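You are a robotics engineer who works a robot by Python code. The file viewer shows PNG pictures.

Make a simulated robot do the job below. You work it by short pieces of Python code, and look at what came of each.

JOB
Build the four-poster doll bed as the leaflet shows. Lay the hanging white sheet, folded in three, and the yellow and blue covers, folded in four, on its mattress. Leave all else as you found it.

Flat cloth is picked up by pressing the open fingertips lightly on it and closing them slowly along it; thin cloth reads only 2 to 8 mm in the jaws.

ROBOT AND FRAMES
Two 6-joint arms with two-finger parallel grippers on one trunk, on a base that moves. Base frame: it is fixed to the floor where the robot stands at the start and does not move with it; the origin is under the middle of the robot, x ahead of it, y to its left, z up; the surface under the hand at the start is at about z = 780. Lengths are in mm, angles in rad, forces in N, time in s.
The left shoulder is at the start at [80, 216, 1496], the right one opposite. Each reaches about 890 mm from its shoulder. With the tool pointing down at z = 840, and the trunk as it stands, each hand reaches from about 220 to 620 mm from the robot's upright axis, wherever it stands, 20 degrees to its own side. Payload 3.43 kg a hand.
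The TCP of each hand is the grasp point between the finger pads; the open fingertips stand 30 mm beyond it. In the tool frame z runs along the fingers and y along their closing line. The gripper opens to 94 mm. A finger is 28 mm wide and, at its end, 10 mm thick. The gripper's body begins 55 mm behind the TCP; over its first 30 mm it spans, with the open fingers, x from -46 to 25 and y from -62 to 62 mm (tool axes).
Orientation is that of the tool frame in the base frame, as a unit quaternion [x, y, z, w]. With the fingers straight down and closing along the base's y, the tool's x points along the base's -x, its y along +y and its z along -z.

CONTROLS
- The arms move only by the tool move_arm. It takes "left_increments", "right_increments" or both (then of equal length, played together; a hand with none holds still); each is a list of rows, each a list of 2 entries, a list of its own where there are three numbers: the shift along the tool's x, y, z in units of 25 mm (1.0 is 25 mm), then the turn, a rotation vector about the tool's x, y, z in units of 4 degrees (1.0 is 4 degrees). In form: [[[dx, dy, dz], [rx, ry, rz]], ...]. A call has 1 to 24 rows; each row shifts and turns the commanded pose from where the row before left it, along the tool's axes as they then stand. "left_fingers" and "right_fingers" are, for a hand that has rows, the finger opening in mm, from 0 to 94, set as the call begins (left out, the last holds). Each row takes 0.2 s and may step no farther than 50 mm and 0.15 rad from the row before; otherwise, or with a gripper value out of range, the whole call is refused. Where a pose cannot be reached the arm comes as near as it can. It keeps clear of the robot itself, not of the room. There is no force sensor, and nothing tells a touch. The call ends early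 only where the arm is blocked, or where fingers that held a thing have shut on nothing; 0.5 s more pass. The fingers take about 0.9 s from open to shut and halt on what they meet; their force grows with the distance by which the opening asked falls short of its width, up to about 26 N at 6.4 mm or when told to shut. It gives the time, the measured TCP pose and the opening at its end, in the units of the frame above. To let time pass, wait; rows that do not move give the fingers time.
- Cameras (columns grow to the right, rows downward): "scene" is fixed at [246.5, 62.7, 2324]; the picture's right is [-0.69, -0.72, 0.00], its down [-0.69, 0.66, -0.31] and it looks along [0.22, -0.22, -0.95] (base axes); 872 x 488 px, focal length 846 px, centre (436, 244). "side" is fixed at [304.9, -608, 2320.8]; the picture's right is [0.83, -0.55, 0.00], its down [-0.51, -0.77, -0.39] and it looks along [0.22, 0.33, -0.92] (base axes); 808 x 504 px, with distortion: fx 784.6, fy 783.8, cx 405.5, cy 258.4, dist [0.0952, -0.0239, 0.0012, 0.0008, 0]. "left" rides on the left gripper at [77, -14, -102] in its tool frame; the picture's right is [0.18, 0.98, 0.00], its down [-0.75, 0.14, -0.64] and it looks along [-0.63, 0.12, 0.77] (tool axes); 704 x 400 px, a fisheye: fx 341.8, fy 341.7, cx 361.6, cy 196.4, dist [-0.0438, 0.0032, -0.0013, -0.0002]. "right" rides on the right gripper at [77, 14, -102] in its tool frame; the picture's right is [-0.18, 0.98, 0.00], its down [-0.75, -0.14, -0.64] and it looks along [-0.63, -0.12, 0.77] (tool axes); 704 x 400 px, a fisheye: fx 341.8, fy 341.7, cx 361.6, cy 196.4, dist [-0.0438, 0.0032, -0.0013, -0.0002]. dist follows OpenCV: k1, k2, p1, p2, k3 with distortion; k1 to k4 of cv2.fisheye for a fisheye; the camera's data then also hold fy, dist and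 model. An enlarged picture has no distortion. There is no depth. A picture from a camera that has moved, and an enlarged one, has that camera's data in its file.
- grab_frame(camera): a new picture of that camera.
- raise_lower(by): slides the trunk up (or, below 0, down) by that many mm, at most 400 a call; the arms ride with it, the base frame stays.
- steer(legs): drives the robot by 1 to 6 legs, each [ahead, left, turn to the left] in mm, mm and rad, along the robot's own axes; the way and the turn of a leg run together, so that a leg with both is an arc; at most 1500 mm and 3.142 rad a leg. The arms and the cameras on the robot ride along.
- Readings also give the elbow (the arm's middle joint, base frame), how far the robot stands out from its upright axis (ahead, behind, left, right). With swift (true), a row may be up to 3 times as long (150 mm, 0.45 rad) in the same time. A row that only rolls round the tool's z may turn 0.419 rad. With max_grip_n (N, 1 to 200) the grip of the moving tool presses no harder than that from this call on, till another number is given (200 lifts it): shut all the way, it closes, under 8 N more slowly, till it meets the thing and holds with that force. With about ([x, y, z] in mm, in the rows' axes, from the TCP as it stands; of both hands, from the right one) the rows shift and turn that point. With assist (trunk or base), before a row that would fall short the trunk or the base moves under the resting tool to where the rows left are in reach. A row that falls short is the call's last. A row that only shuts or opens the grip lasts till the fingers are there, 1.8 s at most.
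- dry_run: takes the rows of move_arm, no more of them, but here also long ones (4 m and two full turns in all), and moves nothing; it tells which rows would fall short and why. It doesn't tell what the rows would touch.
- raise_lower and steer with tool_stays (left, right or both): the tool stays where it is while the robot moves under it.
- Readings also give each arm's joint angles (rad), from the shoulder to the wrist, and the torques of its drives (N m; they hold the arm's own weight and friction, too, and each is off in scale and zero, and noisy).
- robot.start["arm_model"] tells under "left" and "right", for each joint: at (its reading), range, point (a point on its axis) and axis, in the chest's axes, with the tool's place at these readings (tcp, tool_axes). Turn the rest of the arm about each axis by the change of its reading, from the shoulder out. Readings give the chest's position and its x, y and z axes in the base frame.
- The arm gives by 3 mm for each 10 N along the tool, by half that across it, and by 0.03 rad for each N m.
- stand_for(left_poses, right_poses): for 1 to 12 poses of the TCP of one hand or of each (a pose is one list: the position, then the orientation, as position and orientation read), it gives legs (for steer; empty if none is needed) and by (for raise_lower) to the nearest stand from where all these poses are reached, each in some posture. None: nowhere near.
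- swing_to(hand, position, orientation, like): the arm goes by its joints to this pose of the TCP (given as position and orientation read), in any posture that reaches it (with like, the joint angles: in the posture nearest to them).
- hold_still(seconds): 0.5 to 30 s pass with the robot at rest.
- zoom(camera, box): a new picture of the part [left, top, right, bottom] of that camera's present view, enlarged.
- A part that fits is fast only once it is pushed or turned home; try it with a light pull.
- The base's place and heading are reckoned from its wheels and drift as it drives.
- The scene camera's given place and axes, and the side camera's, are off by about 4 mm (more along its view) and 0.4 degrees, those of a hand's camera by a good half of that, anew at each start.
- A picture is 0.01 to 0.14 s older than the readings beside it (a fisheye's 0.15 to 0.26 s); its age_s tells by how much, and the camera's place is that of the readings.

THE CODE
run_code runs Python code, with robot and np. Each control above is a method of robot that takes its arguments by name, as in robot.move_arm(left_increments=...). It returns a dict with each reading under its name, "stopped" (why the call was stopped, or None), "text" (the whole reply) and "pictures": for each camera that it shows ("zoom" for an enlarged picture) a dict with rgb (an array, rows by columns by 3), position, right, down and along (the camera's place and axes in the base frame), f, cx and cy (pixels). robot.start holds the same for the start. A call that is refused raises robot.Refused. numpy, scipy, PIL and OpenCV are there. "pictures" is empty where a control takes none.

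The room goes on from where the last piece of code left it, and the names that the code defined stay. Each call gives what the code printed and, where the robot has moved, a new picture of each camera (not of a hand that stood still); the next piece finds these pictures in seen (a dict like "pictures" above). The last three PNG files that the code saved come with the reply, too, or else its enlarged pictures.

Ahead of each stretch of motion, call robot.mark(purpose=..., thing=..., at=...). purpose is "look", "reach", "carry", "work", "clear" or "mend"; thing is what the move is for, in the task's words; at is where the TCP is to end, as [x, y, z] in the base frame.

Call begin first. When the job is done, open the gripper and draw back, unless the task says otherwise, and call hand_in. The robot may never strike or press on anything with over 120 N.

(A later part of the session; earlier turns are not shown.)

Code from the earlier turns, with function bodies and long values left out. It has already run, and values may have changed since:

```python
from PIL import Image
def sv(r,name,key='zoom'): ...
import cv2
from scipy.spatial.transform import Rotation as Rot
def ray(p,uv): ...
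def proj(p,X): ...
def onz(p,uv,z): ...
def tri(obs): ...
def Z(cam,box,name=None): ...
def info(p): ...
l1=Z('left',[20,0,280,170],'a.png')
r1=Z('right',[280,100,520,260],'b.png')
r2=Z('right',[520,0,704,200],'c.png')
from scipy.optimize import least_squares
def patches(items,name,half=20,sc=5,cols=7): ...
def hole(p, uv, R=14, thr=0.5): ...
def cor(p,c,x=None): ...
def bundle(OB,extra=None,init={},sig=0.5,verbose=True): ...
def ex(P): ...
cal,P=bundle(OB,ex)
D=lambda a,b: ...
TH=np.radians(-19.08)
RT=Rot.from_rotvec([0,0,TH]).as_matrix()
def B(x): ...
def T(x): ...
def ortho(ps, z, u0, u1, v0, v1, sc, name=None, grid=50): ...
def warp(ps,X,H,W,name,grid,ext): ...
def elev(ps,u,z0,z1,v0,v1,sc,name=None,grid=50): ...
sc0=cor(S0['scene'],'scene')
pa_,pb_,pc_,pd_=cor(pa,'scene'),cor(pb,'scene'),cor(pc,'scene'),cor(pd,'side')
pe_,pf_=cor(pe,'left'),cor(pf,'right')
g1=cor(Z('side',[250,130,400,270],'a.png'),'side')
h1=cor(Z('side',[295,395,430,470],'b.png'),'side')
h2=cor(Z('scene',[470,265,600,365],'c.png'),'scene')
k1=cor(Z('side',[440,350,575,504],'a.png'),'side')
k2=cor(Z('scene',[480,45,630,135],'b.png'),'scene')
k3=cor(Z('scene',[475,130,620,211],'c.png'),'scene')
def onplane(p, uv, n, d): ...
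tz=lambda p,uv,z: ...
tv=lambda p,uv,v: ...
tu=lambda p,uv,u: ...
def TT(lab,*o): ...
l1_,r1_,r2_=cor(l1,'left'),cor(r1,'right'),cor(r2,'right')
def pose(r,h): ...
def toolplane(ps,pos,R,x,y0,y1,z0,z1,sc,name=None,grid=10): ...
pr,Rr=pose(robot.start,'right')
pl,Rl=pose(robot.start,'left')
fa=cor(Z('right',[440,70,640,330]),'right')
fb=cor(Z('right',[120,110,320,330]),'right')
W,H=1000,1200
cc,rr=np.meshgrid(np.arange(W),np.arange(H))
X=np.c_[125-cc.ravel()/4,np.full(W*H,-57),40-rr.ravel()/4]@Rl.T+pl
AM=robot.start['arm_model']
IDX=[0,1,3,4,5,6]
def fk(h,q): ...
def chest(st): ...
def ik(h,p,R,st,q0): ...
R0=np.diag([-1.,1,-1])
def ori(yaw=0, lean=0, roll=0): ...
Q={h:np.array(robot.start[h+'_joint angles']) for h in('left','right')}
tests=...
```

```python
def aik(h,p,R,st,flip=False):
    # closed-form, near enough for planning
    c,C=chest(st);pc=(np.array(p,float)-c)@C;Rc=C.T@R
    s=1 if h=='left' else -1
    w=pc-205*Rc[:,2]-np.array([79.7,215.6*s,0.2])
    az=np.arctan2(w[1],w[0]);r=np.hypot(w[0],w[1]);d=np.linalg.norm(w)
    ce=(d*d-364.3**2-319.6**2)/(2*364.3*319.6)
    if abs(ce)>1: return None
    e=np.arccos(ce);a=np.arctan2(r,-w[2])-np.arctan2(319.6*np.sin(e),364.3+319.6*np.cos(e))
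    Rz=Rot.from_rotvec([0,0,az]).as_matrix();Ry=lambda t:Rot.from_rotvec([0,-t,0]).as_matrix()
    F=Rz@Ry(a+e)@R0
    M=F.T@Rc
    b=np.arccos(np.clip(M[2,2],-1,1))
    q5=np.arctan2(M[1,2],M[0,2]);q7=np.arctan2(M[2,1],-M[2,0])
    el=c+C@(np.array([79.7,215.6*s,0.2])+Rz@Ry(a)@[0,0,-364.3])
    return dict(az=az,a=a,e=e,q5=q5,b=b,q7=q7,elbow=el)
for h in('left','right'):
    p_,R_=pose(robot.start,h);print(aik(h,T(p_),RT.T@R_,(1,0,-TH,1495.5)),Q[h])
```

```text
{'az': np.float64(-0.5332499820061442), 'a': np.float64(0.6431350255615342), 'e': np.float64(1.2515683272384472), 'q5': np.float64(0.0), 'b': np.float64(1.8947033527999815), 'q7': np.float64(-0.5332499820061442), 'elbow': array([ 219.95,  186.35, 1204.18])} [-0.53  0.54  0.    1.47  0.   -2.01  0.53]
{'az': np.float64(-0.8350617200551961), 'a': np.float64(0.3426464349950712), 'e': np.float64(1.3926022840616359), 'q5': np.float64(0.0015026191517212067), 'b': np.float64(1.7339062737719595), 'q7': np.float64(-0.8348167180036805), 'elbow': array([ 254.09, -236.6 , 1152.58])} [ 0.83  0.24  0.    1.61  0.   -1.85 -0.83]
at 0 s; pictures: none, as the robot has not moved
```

```python
def margin(h,p,R,st):
    s=aik(h,p,R,st)
    if s is None: return -1
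    return min(2.349-s['e'],s['e']-0.35,1.891-s['b'],s['b']-0.3,2.8-abs(s['q5']),2.9-abs(s['q7']),1.86-abs(s['az']),s['a']+1.05)
tests=[('hb pick',[415,-178,862],ori(0,48)),('hb up',[415,-178,920],ori(0,48)),('hb hi',[697,-375,915],ori(90,48)),('hb lo',[697,-375,872],ori(90,48)),
('postNL',[616,-87,931],ori(0,35)),('postFL',[675,-87,990],ori(0,35)),('BFR',[690,-406,985],ori(0,35)),('BFL',[690,-240,940],ori(0,35)),('BNR',[375,-406,985],ori(0,35)),('BNL',[375,-240,985],ori(0,35)),
('pinkA',[541,5,825],ori(0,15)),('pinkR',[541,-406,1060],ori(0,15)),('purA',[466,-84,828],ori(0,0)),('purF',[690,-323,1065],ori(90,0)),('purN',[375,-323,1065],ori(90,0))]
res=[]
for hd in (0,-TH):
  for u0 in (-40,0,40,80):
    for v0 in (0,-100,-150,-200,-250,-300):
        for z in (1350,1400,1450,1495):
            m=[margin('right',p,R,(u0,v0,hd,z)) for n,p,R in tests]
            res.append((min(m),hd,u0,v0,z,tests[int(np.argmin(m))][0]))
res.sort(reverse=True)
for x in res[:12]:print(x)
for st in [(0,0,-TH,1495),(30,-120,-TH,1495),(30,-120,-TH,1350),(30,-200,-TH,1495),(30,-200,-TH,1400)]:
    print(st,[(n,round(margin('right',p,R,st),2)) for n,p,R in tests])
# the base's outline on the floor
print('base',tz(pe_,[(305,60),(340,118),(415,155),(460,125),(490,60)],300),tz(pe_,[(305,60),(340,118),(415,155),(460,125),(490,60)],200))
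print('leg',tz(pa_,[(665,385),(675,412)],0))
```

```text
(np.float64(-0.20920165848291283), np.float64(0.33300882128051806), 80, -150, 1450, 'purN')
(np.float64(-0.22475040722580264), np.float64(0.33300882128051806), 80, -200, 1450, 'purN')
(np.float64(-0.25484230345372083), np.float64(0.33300882128051806), 80, -250, 1450, 'purN')
(np.float64(-0.2819865685834859), np.float64(0.33300882128051806), 40, -250, 1450, 'purN')
(np.float64(-0.46485337160900553), np.float64(0.33300882128051806), 80, -150, 1400, 'purN')
(np.float64(-0.4724072470822378), np.float64(0.33300882128051806), 80, -100, 1400, 'purN')
(np.float64(-0.4754651216943597), np.float64(0.33300882128051806), 80, -200, 1400, 'purN')
(np.float64(-0.4929672737393185), np.float64(0.33300882128051806), 80, -250, 1400, 'purN')
(np.float64(-0.4949673269784234), np.float64(0.33300882128051806), 0, -250, 1400, 'purN')
(np.float64(-0.4962276876074663), np.float64(0.33300882128051806), 40, -150, 1400, 'purN')
(np.float64(-0.4975454713970544), np.float64(0.33300882128051806), 40, -300, 1400, 'purN')
(np.float64(-0.4988916757668109), np.float64(0.33300882128051806), 40, -200, 1400, 'purN')
(0, 0, np.float64(0.33300882128051806), 1495) [('hb pick', np.float64(-0.12)), ('hb up', np.float64(0.05)), ('hb hi', -1), ('hb lo', -1), ('postNL', np.float64(0.57)), ('postFL', np.float64(0.71)), ('BFR', np.float64(0.69)), ('BFL', np.float64(0.54)), ('BNR', np.float64(0.41)), ('BNL', np.float64(0.33)), ('pinkA', np.float64(0.58)), ('pinkR', np.float64(0.19)), ('purA', np.float64(0.64)), ('purF', np.float64(0.19)), ('purN', np.float64(-0.13))]
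(30, -120, np.float64(0.33300882128051806), 1495) [('hb pick', np.float64(0.48)), ('hb up', np.float64(0.58)), ('hb hi', -1), ('hb lo', -1), ('postNL', np.float64(0.66)), ('postFL', np.float64(0.77)), ('BFR', np.float64(0.72)), ('BFL', np.float64(0.57)), ('BNR', np.float64(0.34)), ('BNL', np.float64(0.3)), ('pinkA', np.float64(0.36)), ('pinkR', np.float64(0.17)), ('purA', np.float64(0.65)), ('purF', np.float64(0.08)), ('purN', np.float64(-0.09))]
(30, -120, np.float64(0.33300882128051806), 1350) [('hb pick', np.float64(0.38)), ('hb up', np.float64(0.2)), ('hb hi', np.float64(0.09)), ('hb lo', np.float64(0.14)), ('postNL', np.float64(0.51)), ('postFL', np.float64(0.41)), ('BFR', np.float64(0.44)), ('BFL', np.float64(0.58)), ('BNR', np.float64(-0.09)), ('BNL', np.float64(-0.15)), ('pinkA', np.float64(0.45)), ('pinkR', np.float64(-0.32)), ('purA', np.float64(0.18)), ('purF', np.float64(-0.29)), ('purN', np.float64(-0.75))]
(30, -200, np.float64(0.33300882128051806), 1495) [('hb pick', np.float64(0.68)), ('hb up', np.float64(0.79)), ('hb hi', -1), ('hb lo', -1), ('postNL', np.float64(0.68)), ('postFL', np.float64(0.73)), ('BFR', np.float64(0.7)), ('BFL', np.float64(0.58)), ('BNR', np.float64(0.29)), ('BNL', np.float64(0.37)), ('pinkA', np.float64(-0.26)), ('pinkR', np.float64(0.17)), ('purA', np.float64(0.53)), ('purF', np.float64(0.08)), ('purN', np.float64(-0.09))]
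(30, -200, np.float64(0.33300882128051806), 1400) [('hb pick', np.float64(0.66)), ('hb up', np.float64(0.47)), ('hb hi', np.float64(0.26)), ('hb lo', np.float64(0.08)), ('postNL', np.float64(0.64)), ('postFL', np.float64(0.56)), ('BFR', np.float64(0.6)), ('BFL', np.float64(0.72)), ('BNR', np.float64(-0.02)), ('BNL', np.float64(0.09)), ('pinkA', np.float64(0.51)), ('pinkR', np.float64(-0.15)), ('purA', np.float64(0.37)), ('purF', np.float64(-0.16)), ('purN', np.float64(-0.5))]
base [[ 217.9  -202.57  300.  ]
 [ 256.56  -69.28  300.  ]
 [ 193.47  200.2   300.  ]
 [  70.64  284.08  300.  ]
 [ -47.05  261.33  300.  ]] [[ 192.44 -234.57  200.  ]
 [ 235.38  -86.54  200.  ]
 [ 165.32  212.73  200.  ]
 [  28.91  305.89  200.  ]
 [-101.79  280.63  200.  ]]
leg [[ 408.05 -410.06    0.  ]
 [ 369.96 -405.21    0.  ]]
at 0 s; pictures: none, as the robot has not moved
```

```python
from scipy.spatial.transform import Slerp
import time
ODO=[np.eye(3),np.zeros(3)]   # world = ODO[0]@told + ODO[1]
LAST=robot.start
def tp(h,r=None):
    p,R=pose(r or LAST,h);return T(ODO[0]@p+ODO[1]),RT.T@ODO[0]@R
def stand(r=None):
    r=r or LAST;c=T(ODO[0]@np.array(r['chest position'])+ODO[1]);a=RT.T@ODO[0]@np.array(r['chest axes'][0])
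    return (c[0],c[1],np.arctan2(a[1],a[0]),c[2])
def C(p,c):
    q=cor(p,c)
    if c in('left','right'):
        q['position']=ODO[0]@q['position']+ODO[1]
        for k in('right','down','along'): q[k]=ODO[0]@q[k]
    return q
def boxpts(x,y,z,st=8):
    g=[np.linspace(a,b,max(2,int((b-a)/st)+1)) for a,b in(x,y,z)]
    G=np.stack(np.meshgrid(*g),-1).reshape(-1,3)
    return G[np.any((G==G.min(0))|(G==G.max(0)),axis=1)]
def handpts(h,w):
    s=-1 if h=='left' else 1
    d={'finger':np.vstack([boxpts((-13,13),sorted((k*w/2,k*(w/2+10))),(5,30),6) for k in(1,-1)]+[boxpts((-14,14),sorted((k*w/2,k*(w/2+15))),(-55,5),6) for k in(1,-1)]),
       'body':np.vstack([boxpts((-24,24),(-48,48),(-105,-55)),boxpts((-46,-23),(-20,20),(-115,-75))])}
    a=np.linspace(0,2*np.pi,24,endpoint=False)
    d['wrist']=np.vstack([np.c_[37*np.cos(a),37*np.sin(a),np.full(24,z)] for z in range(-205,-104,10)])
    sp=np.random.RandomState(0).randn(150,3);sp/=np.linalg.norm(sp,axis=1)[:,None]
    d['ball']=sp*44+[0,0,-205];d['cam']=np.vstack([sp*21+[85,15*s,-112],sp*9+[55,10*s,-125]])
    return d
OBS={'table':((350,781),(-1500,1500),(740,780)),'wall':((781,900),(-1500,1500),(0,2500)),'shelf':((644,781),(-197,259),(1168,1183)),'leaflet':((660,781),(-185,245),(1183,1480)),
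'shelf2':((640,781),(-1000,-524),(1168,1480)),'rod':((718,740),(-420,345),(1040,1061)),'brR':((712,781),(-430,-417),(1038,1062)),'brL':((712,781),(338,352),(1038,1062)),
'box':((590,781),(-1000,-665),(780,920)),'tray':((590,745),(-680,-445),(780,820)),'bed':((367,711),(-420,-226),(780,833)),'board':((367,716),(-197,25),(780,787)),'block':((595,697),(-153,-70),(780,810)),
'pNL':((610,622),(-93,-81),(780,1007)),'pNR':((610,622),(-143,-131),(780,1007)),'pFL':((669,682),(-93,-81),(780,1007)),'pFR':((669,682),(-143,-131),(780,1007)),
'hb':((399,534),(-182,-174),(780,915)),'pinkA':((372,711),(-5,15),(797,806)),'pinkB':((372,711),(-44,-24),(797,806)),'purA':((372,562),(-94,-74),(797,806)),'purB':((372,562),(-141,-121),(797,806))}
def bdist(X,b):
    b=np.array(b,float);d=np.maximum(b[:,0]-X,X-b[:,1])
    return np.linalg.norm(np.maximum(d,0),axis=1)+np.minimum(d.max(1),0)
def check(h,poses,w,st=None,skip=(),lim=25,held=None):
    st=st or stand();hp=handpts(h,w);out={};mm=9
    if held is not None: hp['held']=held
    for i,(p,R) in enumerate(poses):
        s=aik(h,p,R,st);mm=min(mm,margin(h,p,R,st))
        parts={k:(v@R.T+p,0) for k,v in hp.items()}
        if s is not None:
            parts['fore']=(np.linspace(p-205*R[:,2],s['elbow'],16),np.linspace(43,55,16))
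        for o,b in OBS.items():
            if o in skip: continue
            for k,(X,rad) in parts.items():
                d=(bdist(X,b)-rad).min()
                if d<lim and d<out.get((k,o),(1e9,))[0]: out[(k,o)]=(round(float(d),1),i)
    print(h,'rows',len(poses),'joint margin %.2f'%mm,{a+'/'+b:v for (a,b),v in out.items()})
def lerp(a,b,t):
    return a[0]+(b[0]-a[0])*t,a[1]@Rot.from_rotvec(Rot.from_matrix(a[1].T@b[1]).as_rotvec()*t).as_matrix()
def dense(wps,blend=0.4):
    wps=[(np.array(p,float),R) for p,R in wps];out=[];cur=wps[0]
    for i in range(1,len(wps)):
        if i==len(wps)-1: out+=[lerp(cur,wps[i],t) for t in np.linspace(0,1,30)];break
        L0=np.linalg.norm(wps[i][0]-wps[i-1][0])+1e-6;L1=np.linalg.norm(wps[i+1][0]-wps[i][0])+1e-6
        r=blend*min(L0,L1)
        a=lerp(wps[i],wps[i-1],r/L0);b=lerp(wps[i],wps[i+1],r/L1)
        out+=[lerp(cur,a,t) for t in np.linspace(0,1,30)]
        out+=[lerp(lerp(a,wps[i],t),lerp(wps[i],b,t),t) for t in np.linspace(0,1,20)];cur=b
    return out
def path(wps,v=36,w=0.11,n=None,blend=0.4,ease=0.25):
    D_=dense(wps,blend)
    ds=[max(np.linalg.norm(b[0]-a[0])/v,Rot.from_matrix(a[1].T@b[1]).magnitude()/w)+1e-9 for a,b in zip(D_,D_[1:])]
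    s=np.r_[0,np.cumsum(ds)]
    n=n or max(2,int(np.ceil(s[-1]/(1-ease*0.8))))
    t=np.linspace(0,1,400);vel=np.minimum(1,np.minimum(t,1-t)/ease*0.8+0.2);cum=np.cumsum(vel);cum=(cum-cum[0])/(cum[-1]-cum[0])
    out=[]
    for x in np.interp(np.arange(1,n+1)/n,t,cum)*s[-1]:
        i=min(np.searchsorted(s,x,side='right')-1,len(ds)-1);out.append(lerp(D_[i],D_[i+1],min(1,(x-s[i])/ds[i])))
    return out
def rows(start,poses):
    out=[];a=start
    for b in poses:
        out.append([list(map(float,(b[0]-a[0])@a[1]/25)),list(map(float,np.degrees(Rot.from_matrix(a[1].T@b[1]).as_rotvec())/4))]);a=b
    return out
CMD={h:tp(h) for h in('left','right')}
def show(r=None):
    r=r or LAST
    for h in('left','right'):
        p,R=tp(h,r);print(h,p,'err',p-CMD[h][0],np.degrees(Rot.from_matrix(R@CMD[h][1].T).as_rotvec()),'w',r[h+'_gripper_width'],'tq',r[h+'_joint torques'])
    print('t',r['t'],'stopped',r['stopped'],'stand',np.array(stand(r)))
def play(left=None,right=None,lf=None,rf=None,quiet=False,**kw):
    global LAST
    P_={'left':left,'right':right};n=max(len(x) for x in P_.values() if x is not None)
    for h in P_:
        if P_[h] is not None: P_[h]=list(P_[h])+[P_[h][-1]]*(n-len(P_[h]))
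    for i in range(0,n,24):
        a=dict(kw)
        for h,f in(('left',lf),('right',rf)):
            if P_[h] is None: continue
            a[h+'_increments']=rows(CMD[h],P_[h][i:i+24])
            if f is not None and i==0: a[h+'_fingers']=f
        LAST=robot.move_arm(**a)
        for h in P_:
            if P_[h] is not None: CMD[h]=P_[h][i:i+24][-1]
        if LAST['stopped']: print('STOPPED',LAST['text']);break
    if not quiet: show()
    return LAST
def mark(purpose,thing,at): robot.mark(purpose=purpose,thing=thing,at=[float(x) for x in B(at)])
st1=(30,-150,-TH,1495.5);st2=(30,-150,-TH,1370)
sh=np.array([30,-150,0.])
R_hb=ori(0,55);G_hb=np.array([432,-178,868.])
pre=G_hb-75*R_hb[:,2]
sr=(CMD['right'][0]+sh,CMD['right'][1]);sl=(CMD['left'][0]+sh,CMD['left'][1])
pr_=path([sr,([400,-260,985],ori(5,40)),(pre,R_hb)]);check('right',pr_,50,st1)
LP=(np.array([500,170,1190.]),ori(-85,50))
pl_=path([sl,LP]);check('left',pl_,94,st1);check('left',[(LP[0]-[0,0,125],LP[1])],94,st2)
print(len(pr_),len(pl_))
for n,p,R in [('pick',G_hb,R_hb),('hi',[696.7,-358,916],ori(90,55)),('lo',[696.7,-358,880],ori(90,55))]:
    for z in (1330,1370,1400,1495): print(n,z,round(margin('right',p,R,(30,-150,-TH,z)),2),round(margin('right',p,R,(40,-190,-TH,z)),2))
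    check('right',[(np.array(p,float),R)],8,st2)
```

```text
right rows 16 joint margin 0.16 {'finger/hb': (2.2, 13)}
left rows 23 joint margin -0.23 {}
left rows 1 joint margin -0.23 {}
16 23
pick 1330 0.4 0.45
pick 1370 0.53 0.58
pick 1400 0.64 0.69
pick 1495 0.57 0.69
right rows 1 joint margin 0.53 {'finger/hb': (0.0, 0), 'body/hb': (2.9, 0)}
hi 1330 0.06 0.08
hi 1370 0.15 0.16
hi 1400 0.1 0.23
hi 1495 -1 -1
right rows 1 joint margin 0.15 {'body/rod': (21.2, 0), 'body/brR': (18.4, 0), 'wrist/brR': (23.9, 0)}
lo 1330 0.14 0.15
lo 1370 0.05 0.25
lo 1400 -1 0.06
lo 1495 -1 -1
right rows 1 joint margin 0.05 {'finger/bed': (19.1, 0)}
at 0 s; pictures: none, as the robot has not moved
```

```python
tests=[('postNL',[616,-87,931],ori(0,35)),('postFL',[675,-87,990],ori(0,35)),('BFR',[690,-406,985],ori(0,35)),('BFL',[690,-240,940],ori(0,35)),('BNR',[375,-406,985],ori(0,35)),('BNL',[375,-240,985],ori(0,35)),
('pinkA',[541,5,820],ori(0,25)),('pinkR',[541,-406,1060],ori(0,25)),('pinkL',[541,-240,1060],ori(0,25)),('purA',[466,-84,828],ori(0,30)),('purF',[690,-323,1055],ori(90,30)),('purN',[375,-323,1055],ori(90,30)),('purF-',[690,-323,1055],ori(-90,30)),('purN-',[375,-323,1055],ori(-90,30))]
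for z in (1450,1475,1500):
    print(z,[(n,float(round(margin('right',p,R,(40,-175,-TH,z)),2))) for n,p,R in tests])
for z in (1350,1365,1380): print(z,[round(margin('right',p,ori(90,55),(40,-175,-TH,z)),2) for p in([696.7,-358,916],[696.7,-358,880])])
for p,R in [([480,130,1170],ori(-60,52)),([480,150,1150],ori(-55,52)),([450,130,1150],ori(-50,55))]:
    print(aik('left',p,R,(40,-175,-TH,1495)),margin('left',p,R,(40,-175,-TH,1495)))
print(B([40,-175,0]))
```

```text
1450 [('postNL', 0.77), ('postFL', 0.68), ('BFR', 0.74), ('BFL', 0.73), ('BNR', 0.14), ('BNL', 0.19), ('pinkA', 0.45), ('pinkR', 0.23), ('pinkL', 0.2), ('purA', 0.76), ('purF', 0.01), ('purN', -0.24), ('purF-', -0.02), ('purN-', -0.38)]
1475 [('postNL', 0.75), ('postFL', 0.75), ('BFR', 0.77), ('BFL', 0.65), ('BNR', 0.22), ('BNL', 0.27), ('pinkA', 0.3), ('pinkR', 0.3), ('pinkL', 0.29), ('purA', 0.69), ('purF', 0.07), ('purN', -0.16), ('purF-', 0.04), ('purN-', -0.3)]
1500 [('postNL', 0.68), ('postFL', 0.77), ('BFR', 0.7), ('BFL', 0.57), ('BNR', 0.3), ('BNL', 0.35), ('pinkA', 0.1), ('pinkR', 0.36), ('pinkL', 0.37), ('purA', 0.62), ('purF', 0.14), ('purN', -0.08), ('purF-', 0.1), ('purN-', -0.22)]
1350 [np.float64(0.1), np.float64(0.18)]
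1365 [np.float64(0.14), np.float64(0.22)]
1380 [np.float64(0.17), np.float64(0.17)]
{'az': np.float64(0.21250004569771586), 'a': np.float64(0.3596904387821923), 'e': np.float64(1.6714960077583139), 'q5': np.float64(-0.9665631055725377), 'b': np.float64(1.8639819844142185), 'q7': np.float64(1.20991937879515), 'elbow': array([ 154.46,  121.34, 1154.21])} 0.02701801558578154
{'az': np.float64(0.2533477482808559), 'a': np.float64(0.3281526565376893), 'e': np.float64(1.6474493636031653), 'q5': np.float64(-0.9415170362827593), 'b': np.float64(1.797453856031455), 'q7': np.float64(1.2316007184334112), 'elbow': array([ 142.64,  119.78, 1150.34])} 0.09354614396854499
{'az': np.float64(0.26812440378152874), 'a': np.float64(0.18918315066434732), 'e': np.float64(1.8011442852930208), 'q5': np.float64(-0.9721572570209024), 'b': np.float64(1.7326864428955548), 'q7': np.float64(1.1707168495076665), 'elbow': array([ 101.34,   93.56, 1137.4 ])} 0.15831355710444517
[ -19.4  -178.46    0.  ]
at 0 s; pictures: none, as the robot has not moved
```

```python
sh=np.array([40,-175,0.]);st1=(40,-175,-TH,1495.5)
for h in('left','right'): check(h,[(CMD[h][0]+sh*t,CMD[h][1]) for t in(0.5,1)],94,st1)
mark('reach','headboard',CMD['right'][0]+sh)
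LAST=robot.steer(legs=[[-21,-177,0]])
print(LAST['text'])
CMD={h:tp(h) for h in('left','right')};show()
```

```text
left rows 2 joint margin -0.06 {}
right rows 2 joint margin 0.11 {}
t: 1.6
left_position: [508.3, -228.4, 1101.0]
left_orientation: [-0.001, 1.0, 0.003, 0.0]
left_gripper_width: 94.0
left_joint angles: [-0.534, 0.543, 0.0, 1.468, -0.002, -2.011, 0.534]
left_joint torques: [-0.12, 17.11, -0.21, 7.88, -0.14, 0.1, -0.01]
left_elbow: [247.0, -71.0, 1205.0]
right_position: [354.5, -718.9, 998.0]
right_orientation: [-0.001, 1.0, 0.003, 0.001]
right_gripper_width: 94.0
right_joint angles: [0.834, 0.243, 0.0, 1.609, 0.002, -1.852, -0.834]
right_joint torques: [0.46, 13.93, -0.8, 8.19, 0.35, -0.21, 0.2]
right_elbow: [142.0, -482.0, 1153.0]
trunk travel left (down, up): [-827.0, 13.0]
robot x, y, heading: [-24.3, -177.8, 0.006]
stands out: [580.0, 360.0, 320.0, 610.0]
chest position: [-21.4, -181.4, 1495.5]
chest axes: [[1.0, 0.0022, 0.0004], [-0.0022, 1.0, 0.0041], [-0.0004, -0.0041, 1.0]]
left [ 555.04  -49.7  1101.  ] err [0. 0. 0.] [0. 0. 0.] w 94.0 tq [-0.12, 17.11, -0.21, 7.88, -0.14, 0.1, -0.01]
right [ 570.02 -563.52  998.  ] err [0. 0. 0.] [0. 0. 0.] w 94.0 tq [0.46, 13.93, -0.8, 8.19, 0.35, -0.21, 0.2]
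t 1.6 stopped None stand [  39.07 -178.43    0.34 1495.5 ]
at 2 s; pictures: scene, right, left, side
```

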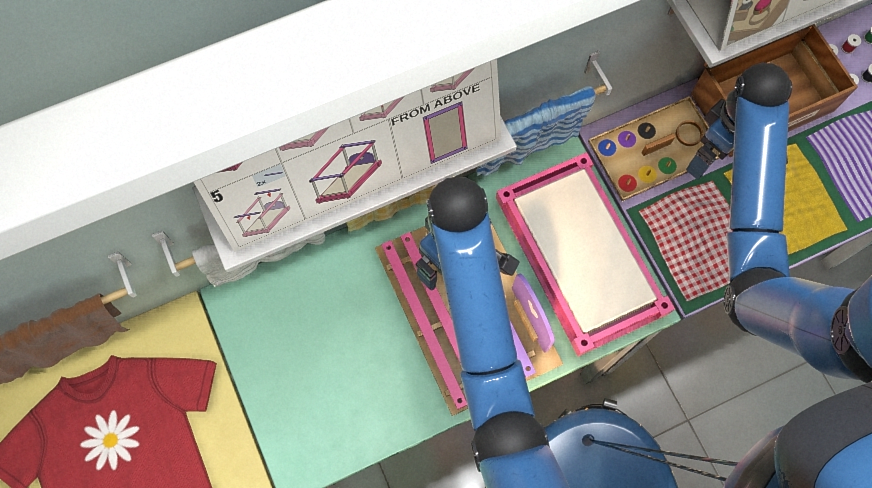

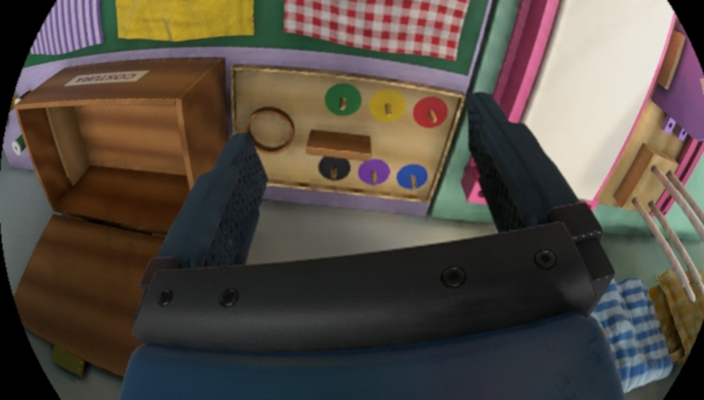

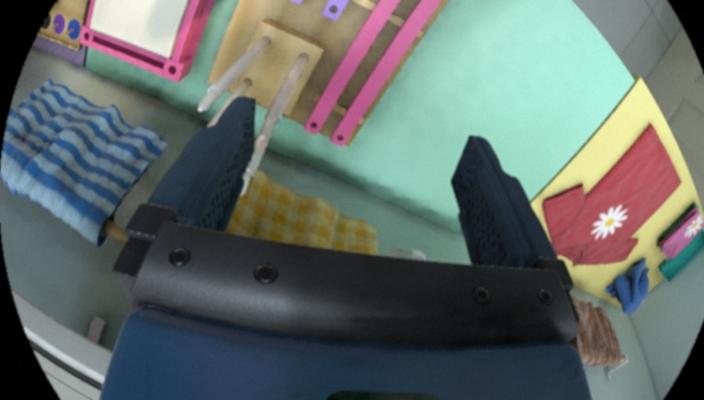

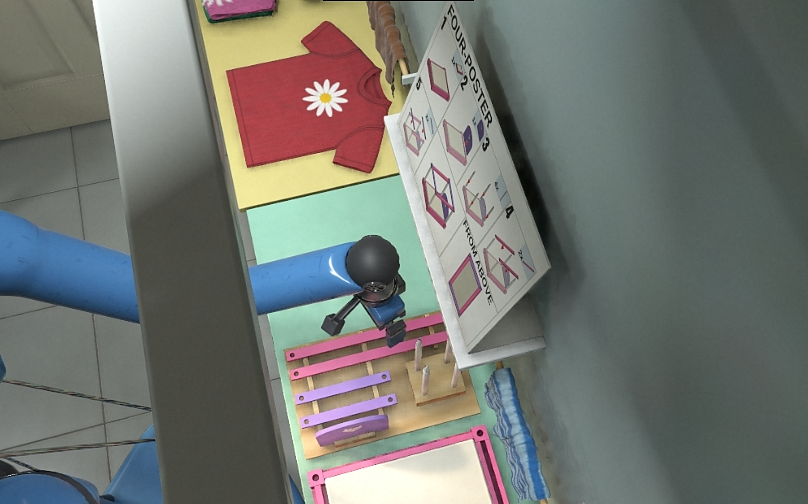

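```python
r=robot.grab_frame(camera='left');print(r['text'],r.keys())
PW={k:T(v) for k,v in P.items()}
def zoomat(cam,Xt,half=40,name=None,ref=None):
    ref=C(ref or robot.grab_frame(camera=cam)['pictures'][cam],cam)
    uv=proj(ref,B(Xt))[0];H,W=ref['rgb'].shape[:2]
    hx=half*(W/H if cam in('scene','side') else 1)
    x=np.clip(uv[0],hx,W-hx);y=np.clip(uv[1],half,H-half)
    return Z(cam,[x-hx,y-half,x+hx,y+half],name)
l2=Z('left',[60,0,380,200],'a.png')
b1=Z('scene',[560,270,705,360],'b.png');b2=Z('side',[290,420,425,504],'c.png')
print(np.round(proj(C(l2,'left'),B([PW[k] for k in('BFL','BFR','pAf','pBf','uAf','uBf','tNR','tNL','tFL')])),1))
```

```text
taken dict_keys(['stopped', 'text', 'taken', 'pictures'])
[[414.1 390.7]
 [178.8 276.4]
 [656.7 500.5]
 [625.1 485. ]
 [646.3 321.3]
 [594.6 288.4]
 [475.  456.8]
 [566.1 498.3]
 [534.7 569.2]]
at 2 s; pictures: a.png, b.png, c.png
```

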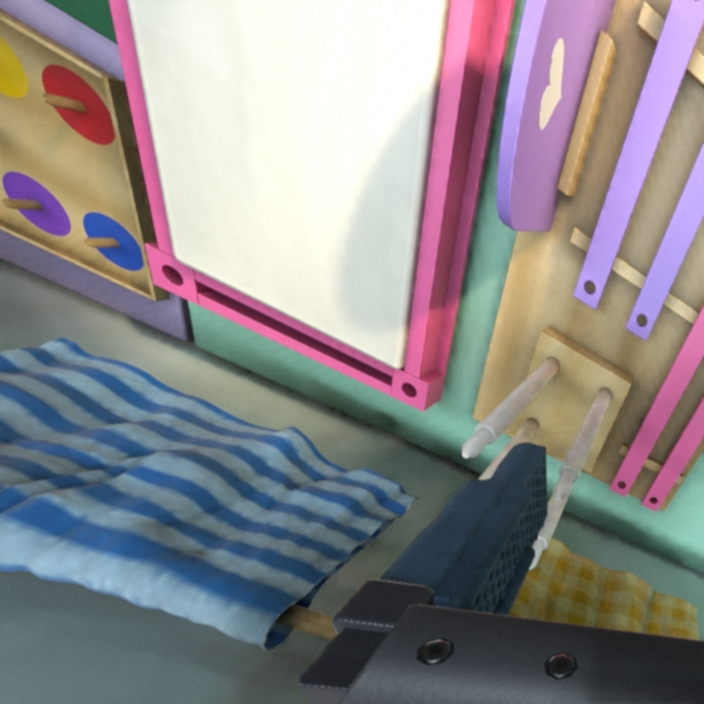

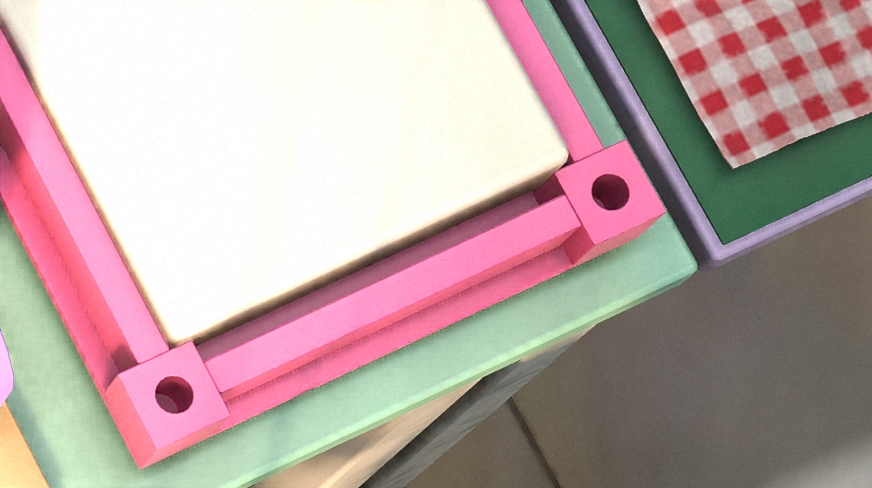

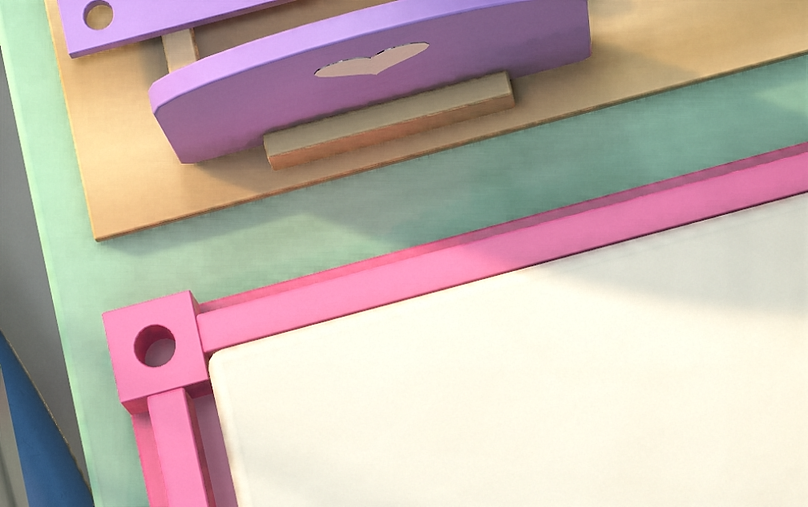

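```python
R_hb=ori(0,55);G_hb=np.array([432,-178,868.])
pre=G_hb-100*R_hb[:,2]
pr_=path([CMD['right'],([370,-270,965],ori(4,44)),(pre,R_hb)],n=18);check('right',pr_,44)
LP=(np.array([450,130,1150.]),ori(-50,55))
pl_=path([CMD['left'],LP],n=18);check('left',pl_,94)
mark('reach','headboard',pre)
play(left=pl_,right=pr_,rf=44);print(LAST['chest axes'],LAST['chest position'])
```

```text
right rows 18 joint margin 0.17 {'finger/hb': (17.4, 15)}
left rows 18 joint margin -0.00 {}
left [ 515.44   20.73 1118.2 ] err [  65.44 -109.27  -31.8 ] [ 9.7  35.85 40.62] w 94.0 tq [-0.76, 12.07, -0.13, 7.75, 0.15, 0.58, -0.01]
right [ 488.   -441.11  987.9 ] err [ 137.92 -263.11   62.54] [-5.96 37.03 12.08] w 43.9 tq [0.93, 3.48, -0.59, 9.07, 0.44, 0.14, 0.24]
t 4.1 stopped None stand [  37.45 -171.9     0.34 1495.6 ]
[[1.0, 0.0023, 0.0], [-0.0023, 1.0, -0.0004], [0.0, 0.0004, 1.0]] [-20.8, -174.7, 1495.6]
at 4 s; pictures: scene, right, left, side
```

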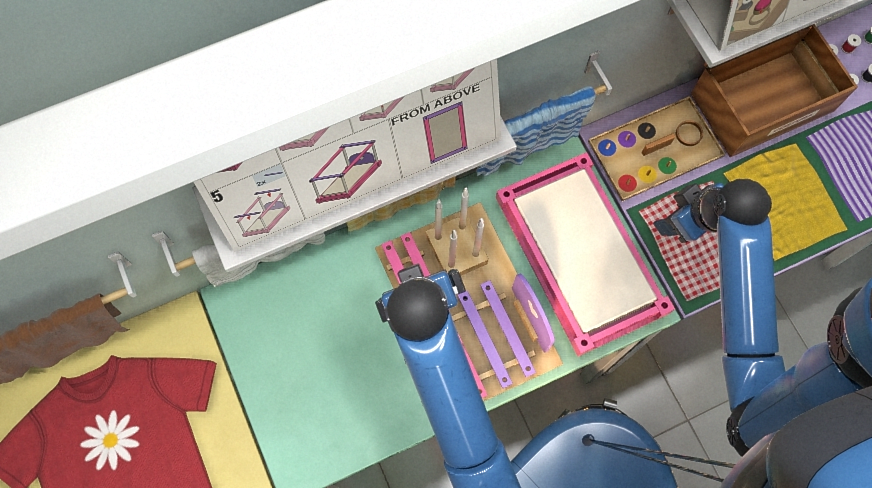

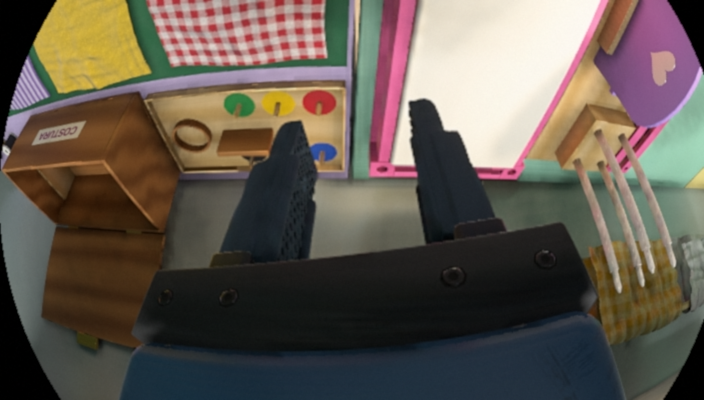

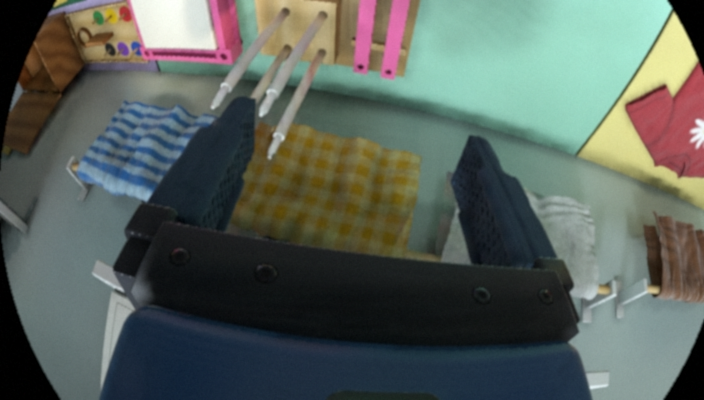

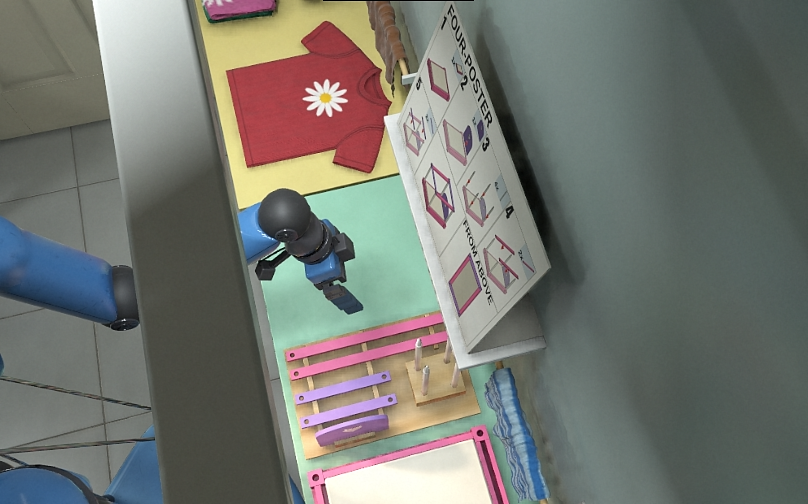

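```python
print(LAST['text']);print([k for k in LAST])
for h,pp in(('left',pl_),('right',pr_)):
    p,R=tp(h);d=[np.linalg.norm(p-a) for a,b in pp];i=int(np.argmin(d));print(h,i,p-pp[i][0],np.degrees(Rot.from_matrix(R@pp[i][1].T).as_rotvec()))
```

```text
t: 4.1
left_position: [493.9, -148.9, 1118.2]
left_orientation: [0.196, 0.963, -0.104, 0.15]
left_gripper_width: 94.0
left_joint angles: [-0.344, 0.258, 0.0, 1.936, 0.168, -1.857, 0.016]
left_joint torques: [-0.76, 12.07, -0.13, 7.75, 0.15, 0.58, -0.01]
left_elbow: [179.0, -3.0, 1155.0]
right_position: [317.0, -576.4, 987.9]
right_orientation: [0.049, 0.987, -0.023, 0.152]
right_gripper_width: 43.9
right_joint angles: [0.728, -0.25, 0.0, 2.087, 0.154, -1.569, -0.606]
right_joint torques: [0.93, 3.48, -0.59, 9.07, 0.44, 0.14, 0.24]
right_elbow: [19.0, -355.0, 1135.0]
right hand out of reach, approached as far as the arm can: row 7 (row 7: the arm would meet the robot's body; short by 23.0 mm and 0.052 rad)
left joints allow a turn about the tool's z of: [2.967, -2.967]
right joints allow a turn about the tool's z of: [3.491, -2.269]
trunk travel left (down, up): [-827.0, 13.0]
robot x, y, heading: [-24.2, -177.3, 0.006]
stands out: [560.0, 360.0, 320.0, 450.0]
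chest position: [-20.8, -174.7, 1495.6]
chest axes: [[1.0, 0.0023, 0.0], [-0.0023, 1.0, -0.0004], [0.0, 0.0004, 1.0]]
['stopped', 'text', 't', 'left_position', 'left_orientation', 'left_gripper_width', 'left_joint angles', 'left_joint torques', 'left_elbow', 'right_position', 'right_orientation', 'right_gripper_width', 'right_joint angles', 'right_joint torques', 'right_elbow', 'right hand out of reach, approached as far as the arm can', "left joints allow a turn about the tool's z of", "right joints allow a turn about the tool's z of", 'trunk travel left (down, up)', 'robot x, y, heading', 'stands out', 'chest position', 'chest axes', 'pictures']
left 6 [-1.53  5.31 -0.56] [-0.35 -0.05  0.11]
right 5 [-6.91 12.19  2.29] [-0.33 -1.14 -0.41]
at 4 s; pictures: none, as the robot has not moved
```

```python
def sync(hs=('left','right')):
    for h in hs: CMD[h]=tp(h)
def dry(left=None,right=None):
    a={}
    n=max(len(x) for x in(left,right) if x is not None)
    for h,pp in(('left',left),('right',right)):
        if pp is None: continue
        pp=list(pp)+[pp[-1]]*(n-len(pp))
        if n>24: pp=[pp[int(round(i))] for i in np.linspace(0,n-1,24)]
        a[h+'_increments']=rows(CMD[h],pp)
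    return robot.dry_run(**a)
sync()
pr_=path([CMD['right'],([500,-300,1000],ori(6,25)),([400,-200,985],ori(3,44)),(pre,R_hb)]);check('right',pr_,44)
pl_=path([CMD['left'],LP],n=len(pr_))
d=dry(pl_,pr_);print(d)
print([np.round((aik('right',p,R,stand())['elbow']-chest(stand())[0])@chest(stand())[1])[:2] for p,R in pr_])
```

```text
right rows 13 joint margin 0.37 {'finger/hb': (17.6, 10)}
{'stopped': None, 'text': "right hand would fall short: row 1, 2, 3, 4, 5, 6, 7, 8, 9, 10, 11, 12, 13 (row 1: the arm would meet the robot's body; short by 11.0 mm and 0.017 rad; no clear posture reaches the last pose from here; it does with the base 0.0 mm ahead and 100.0 to the left; it does with the tool turned by [0.087, 0.244, 0.0] rad about the base axes; with assist the robot looks for a place from which the rows are in reach)", 'right hand would fall short': "row 1, 2, 3, 4, 5, 6, 7, 8, 9, 10, 11, 12, 13 (row 1: the arm would meet the robot's body; short by 11.0 mm and 0.017 rad; no clear posture reaches the last pose from here; it does with the base 0.0 mm ahead and 100.0 to the left; it does with the tool turned by [0.087, 0.244, 0.0] rad about the base axes; with assist the robot looks for a place from which the rows are in reach)", 'pictures': {}}
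[array([  35., -178.]), array([  26., -177.]), array([  14., -179.]), array([   3., -186.]), array([ -11., -195.]), array([ -33., -209.]), array([ -56., -234.]), array([ -64., -271.]), array([ -48., -311.]), array([ -17., -337.]), array([  10., -344.]), array([  29., -341.]), array([  39., -337.])]
at 4 s; pictures: scene, side
```

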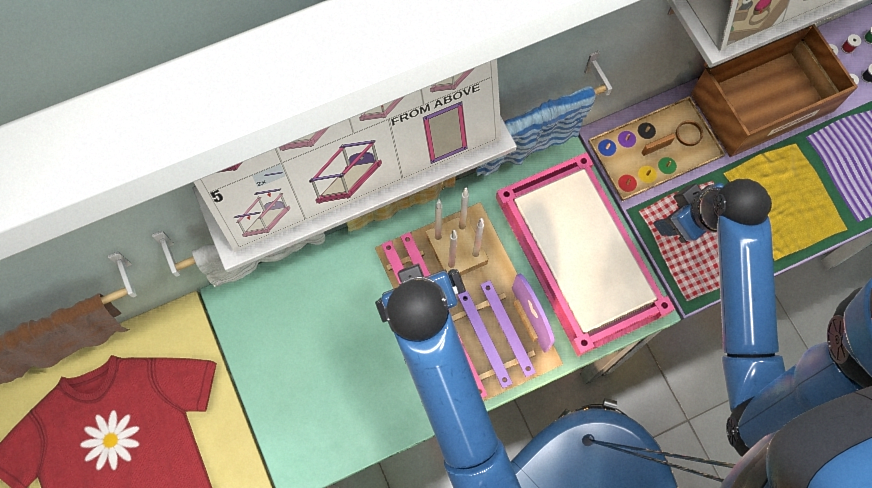

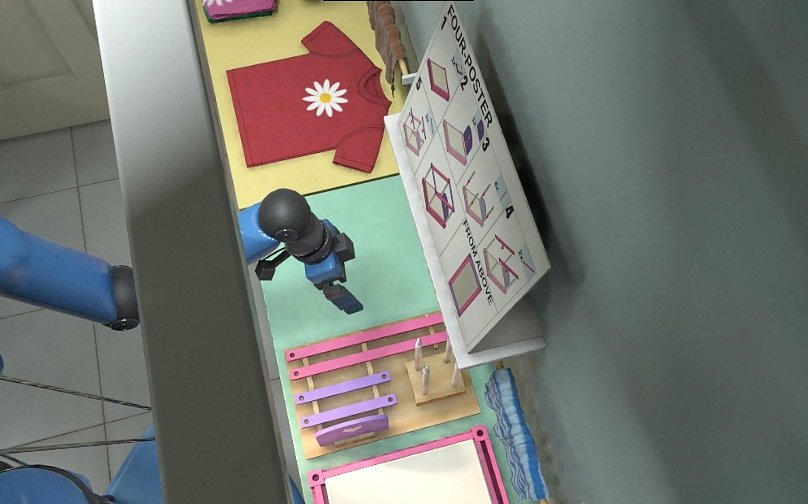

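```python
def short(d): return d['text'][:330]
for u,lean in((432,55),(436,52),(440,50)):
    Rh=ori(0,lean);G=np.array([u,-178,868.])
    pr_=path([CMD['right'],([560,-400,1010],ori(10,18)),([560,-260,1010],ori(6,28)),([470,-185,985],ori(2,48)),(G+[8,0,70],Rh),(G,Rh)],v=45)
    print(u,lean,len(pr_),short(dry(None,pr_)))
check('right',pr_,44)
print([np.round((aik('right',p,R,stand())['elbow']-chest(stand())[0])@chest(stand())[1])[:2] for p,R in pr_])
```

```text
432 55 14 every row is in reach
436 52 14 every row is in reach
440 50 14 every row is in reach
right rows 14 joint margin 0.40 {'finger/hb': (17.5, 10), 'body/hb': (-4.0, 13), 'finger/bed': (17.0, 13)}
[array([  45., -187.]), array([  57., -199.]), array([  74., -212.]), array([  76., -214.]), array([  64., -211.]), array([  54., -212.]), array([  30., -216.]), array([   1., -229.]), array([ -15., -252.]), array([ -14., -275.]), array([  -5., -282.]), array([   3., -279.]), array([   9., -276.]), array([  13., -273.])]
at 4 s; pictures: scene, side
```

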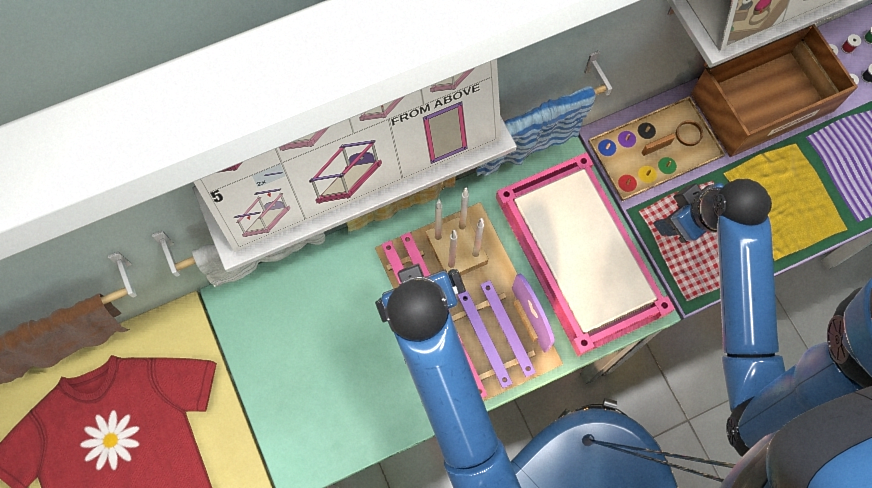

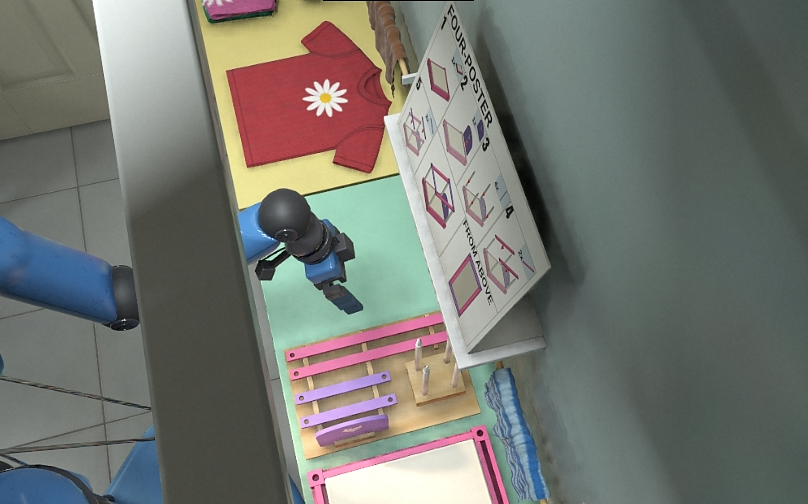

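```python
def opatch(p,X,half=16,sc=8):
    n=int(2*half*sc);cc,rr=np.meshgrid(np.arange(n),np.arange(n))
    G=B(np.c_[X[0]+half-rr.ravel()/sc,X[1]+half-cc.ravel()/sc,np.full(n*n,X[2])])
    m=proj(p,G).reshape(n,n,2).astype(np.float32)
    return cv2.remap(p['rgb'],m[...,0],m[...,1],cv2.INTER_CUBIC)
def findhole(p,X,r,search=6,half=18,sc=8):
    im=opatch(p,X,half,sc);f=im.astype(np.float32)
    s=f[...,0]+f[...,2]-1.2*f[...,1]
    k=int((r+1.5)*sc)+1;yy,xx=np.mgrid[-k:k+1,-k:k+1];d=np.hypot(xx,yy)/sc-r
    K=(d*np.exp(-d*d/(2*0.45**2))).astype(np.float32);K[K>0]/=K[K>0].sum();K[K<0]/=-K[K<0].sum()
    c=cv2.filter2D(s,-1,K);n=len(c);yy,xx=np.mgrid[:n,:n]
    c2=np.where(np.hypot(xx-half*sc,yy-half*sc)<search*sc,c,-1e9);i,j=np.unravel_index(c2.argmax(),c.shape)
    di=0.5*(c[i-1,j]-c[i+1,j])/(c[i-1,j]-2*c[i,j]+c[i+1,j]);dj=0.5*(c[i,j-1]-c[i,j+1])/(c[i,j-1]-2*c[i,j]+c[i,j+1])
    Y=np.array([X[0]+half-(i+di)/sc,X[1]+half-(j+dj)/sc,X[2]])
    im=np.ascontiguousarray(im);cv2.circle(im,(int((j+dj)*16),int((i+di)*16)),int(r*sc*16),(0,255,0),1,cv2.LINE_AA,4)
    return Y,c[i,j],im
def sheet(ims,name,cols=5):
    ims=list(ims)
    while len(ims)%cols: ims.append(np.zeros_like(ims[0]))
    Image.fromarray(np.vstack([np.hstack(ims[i:i+cols]) for i in range(0,len(ims),cols)])).save(name)
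def measure(cam,keys,half=35,name='a.png',search=6,ims=None):
    ref=robot.grab_frame(camera=cam)['pictures'][cam];out=[];ims=[] if ims is None else ims
    for k in keys:
        uv=proj(C(ref,cam),B(PW[k]))[0];H,W=ref['rgb'].shape[:2]
        if not(0<uv[0]<W and -20<uv[1]<H): print(cam,k,'out of view');continue
        p=zoomat(cam,PW[k],half,ref=ref);q=C(p,cam)
        Y,sc_,im=findhole(q,PW[k],6.35 if k[0]=='B' else 4.8,search)
        cv2.putText(im,cam+' '+k,(2,14),0,0.5,(255,255,0),1);ims.append(im)
        print(cam,k,Y[:2],'d',(Y-PW[k])[:2],'score %.0f'%sc_);out.append((cam,p,k,proj(q,B(Y))[0]))
    if ims: sheet(ims,name)
    return out
ims=[]
M1=measure('right',['BFL','BFR'],ims=ims,search=9)+measure('left',['BFL','BFR','pAf','pBf'],ims=ims,search=9)
M0=measure('scene',['BFL','BFR','BNL','BNR','uBn','uBf','uAn','pAf','pBf'],half=41,ims=ims)+measure('side',['BFL','BNL','uBn','uBf','uAn','uAf','pAn','pBn'],half=42,ims=ims)
```

```text
right BFL [ 695.52 -237.31] d [-1.22  2.86] score 113
right BFR [ 695.8  -402.97] d [-0.84  2.84] score 113
left BFL [ 695.82 -235.2 ] d [-0.91  4.97] score 113
left BFR [ 696.06 -400.9 ] d [-0.58  4.9 ] score 90
left pAf [697.46  10.19] d [-1.57  5.19] score 145
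left pBf [697.65 -29.15] d [-1.45  5.16] score 132
scene BFL [ 696.59 -240.48] d [-0.15 -0.32] score 147
scene BFR [ 696.43 -406.26] d [-0.21 -0.45] score 140
scene BNL [ 380.84 -240.52] d [-0.33 -0.29] score 108
scene BNR [ 380.74 -406.37] d [-0.62 -0.19] score 148
scene uBn [ 383.54 -131.4 ] d [-0.33 -0.29] score 108
scene uBf [ 549.41 -131.42] d [-0.27 -0.24] score 146
scene uAn [383.09 -84.32] d [-0.35 -0.19] score 114
scene pAf [698.79   4.93] d [-0.24 -0.07] score 156
scene pBf [698.88 -34.41] d [-0.21 -0.1 ] score 155
side BFL [ 696.89 -240.06] d [0.15 0.11] score 145
side BNL [ 381.2  -240.11] d [0.02 0.12] score 117
side uBn [ 384.09 -131.32] d [ 0.22 -0.21] score 123
side uBf [ 549.76 -131.28] d [ 0.08 -0.09] score 133
side uAn [383.6  -84.22] d [ 0.17 -0.08] score 125
side uAf [549.37 -84.35] d [ 0.12 -0.12] score 123
side pAn [383.54   5.04] d [ 0.15 -0.13] score 149
side pBn [383.58 -34.34] d [ 0.11 -0.16] score 143
at 4 s; pictures: a.png
```

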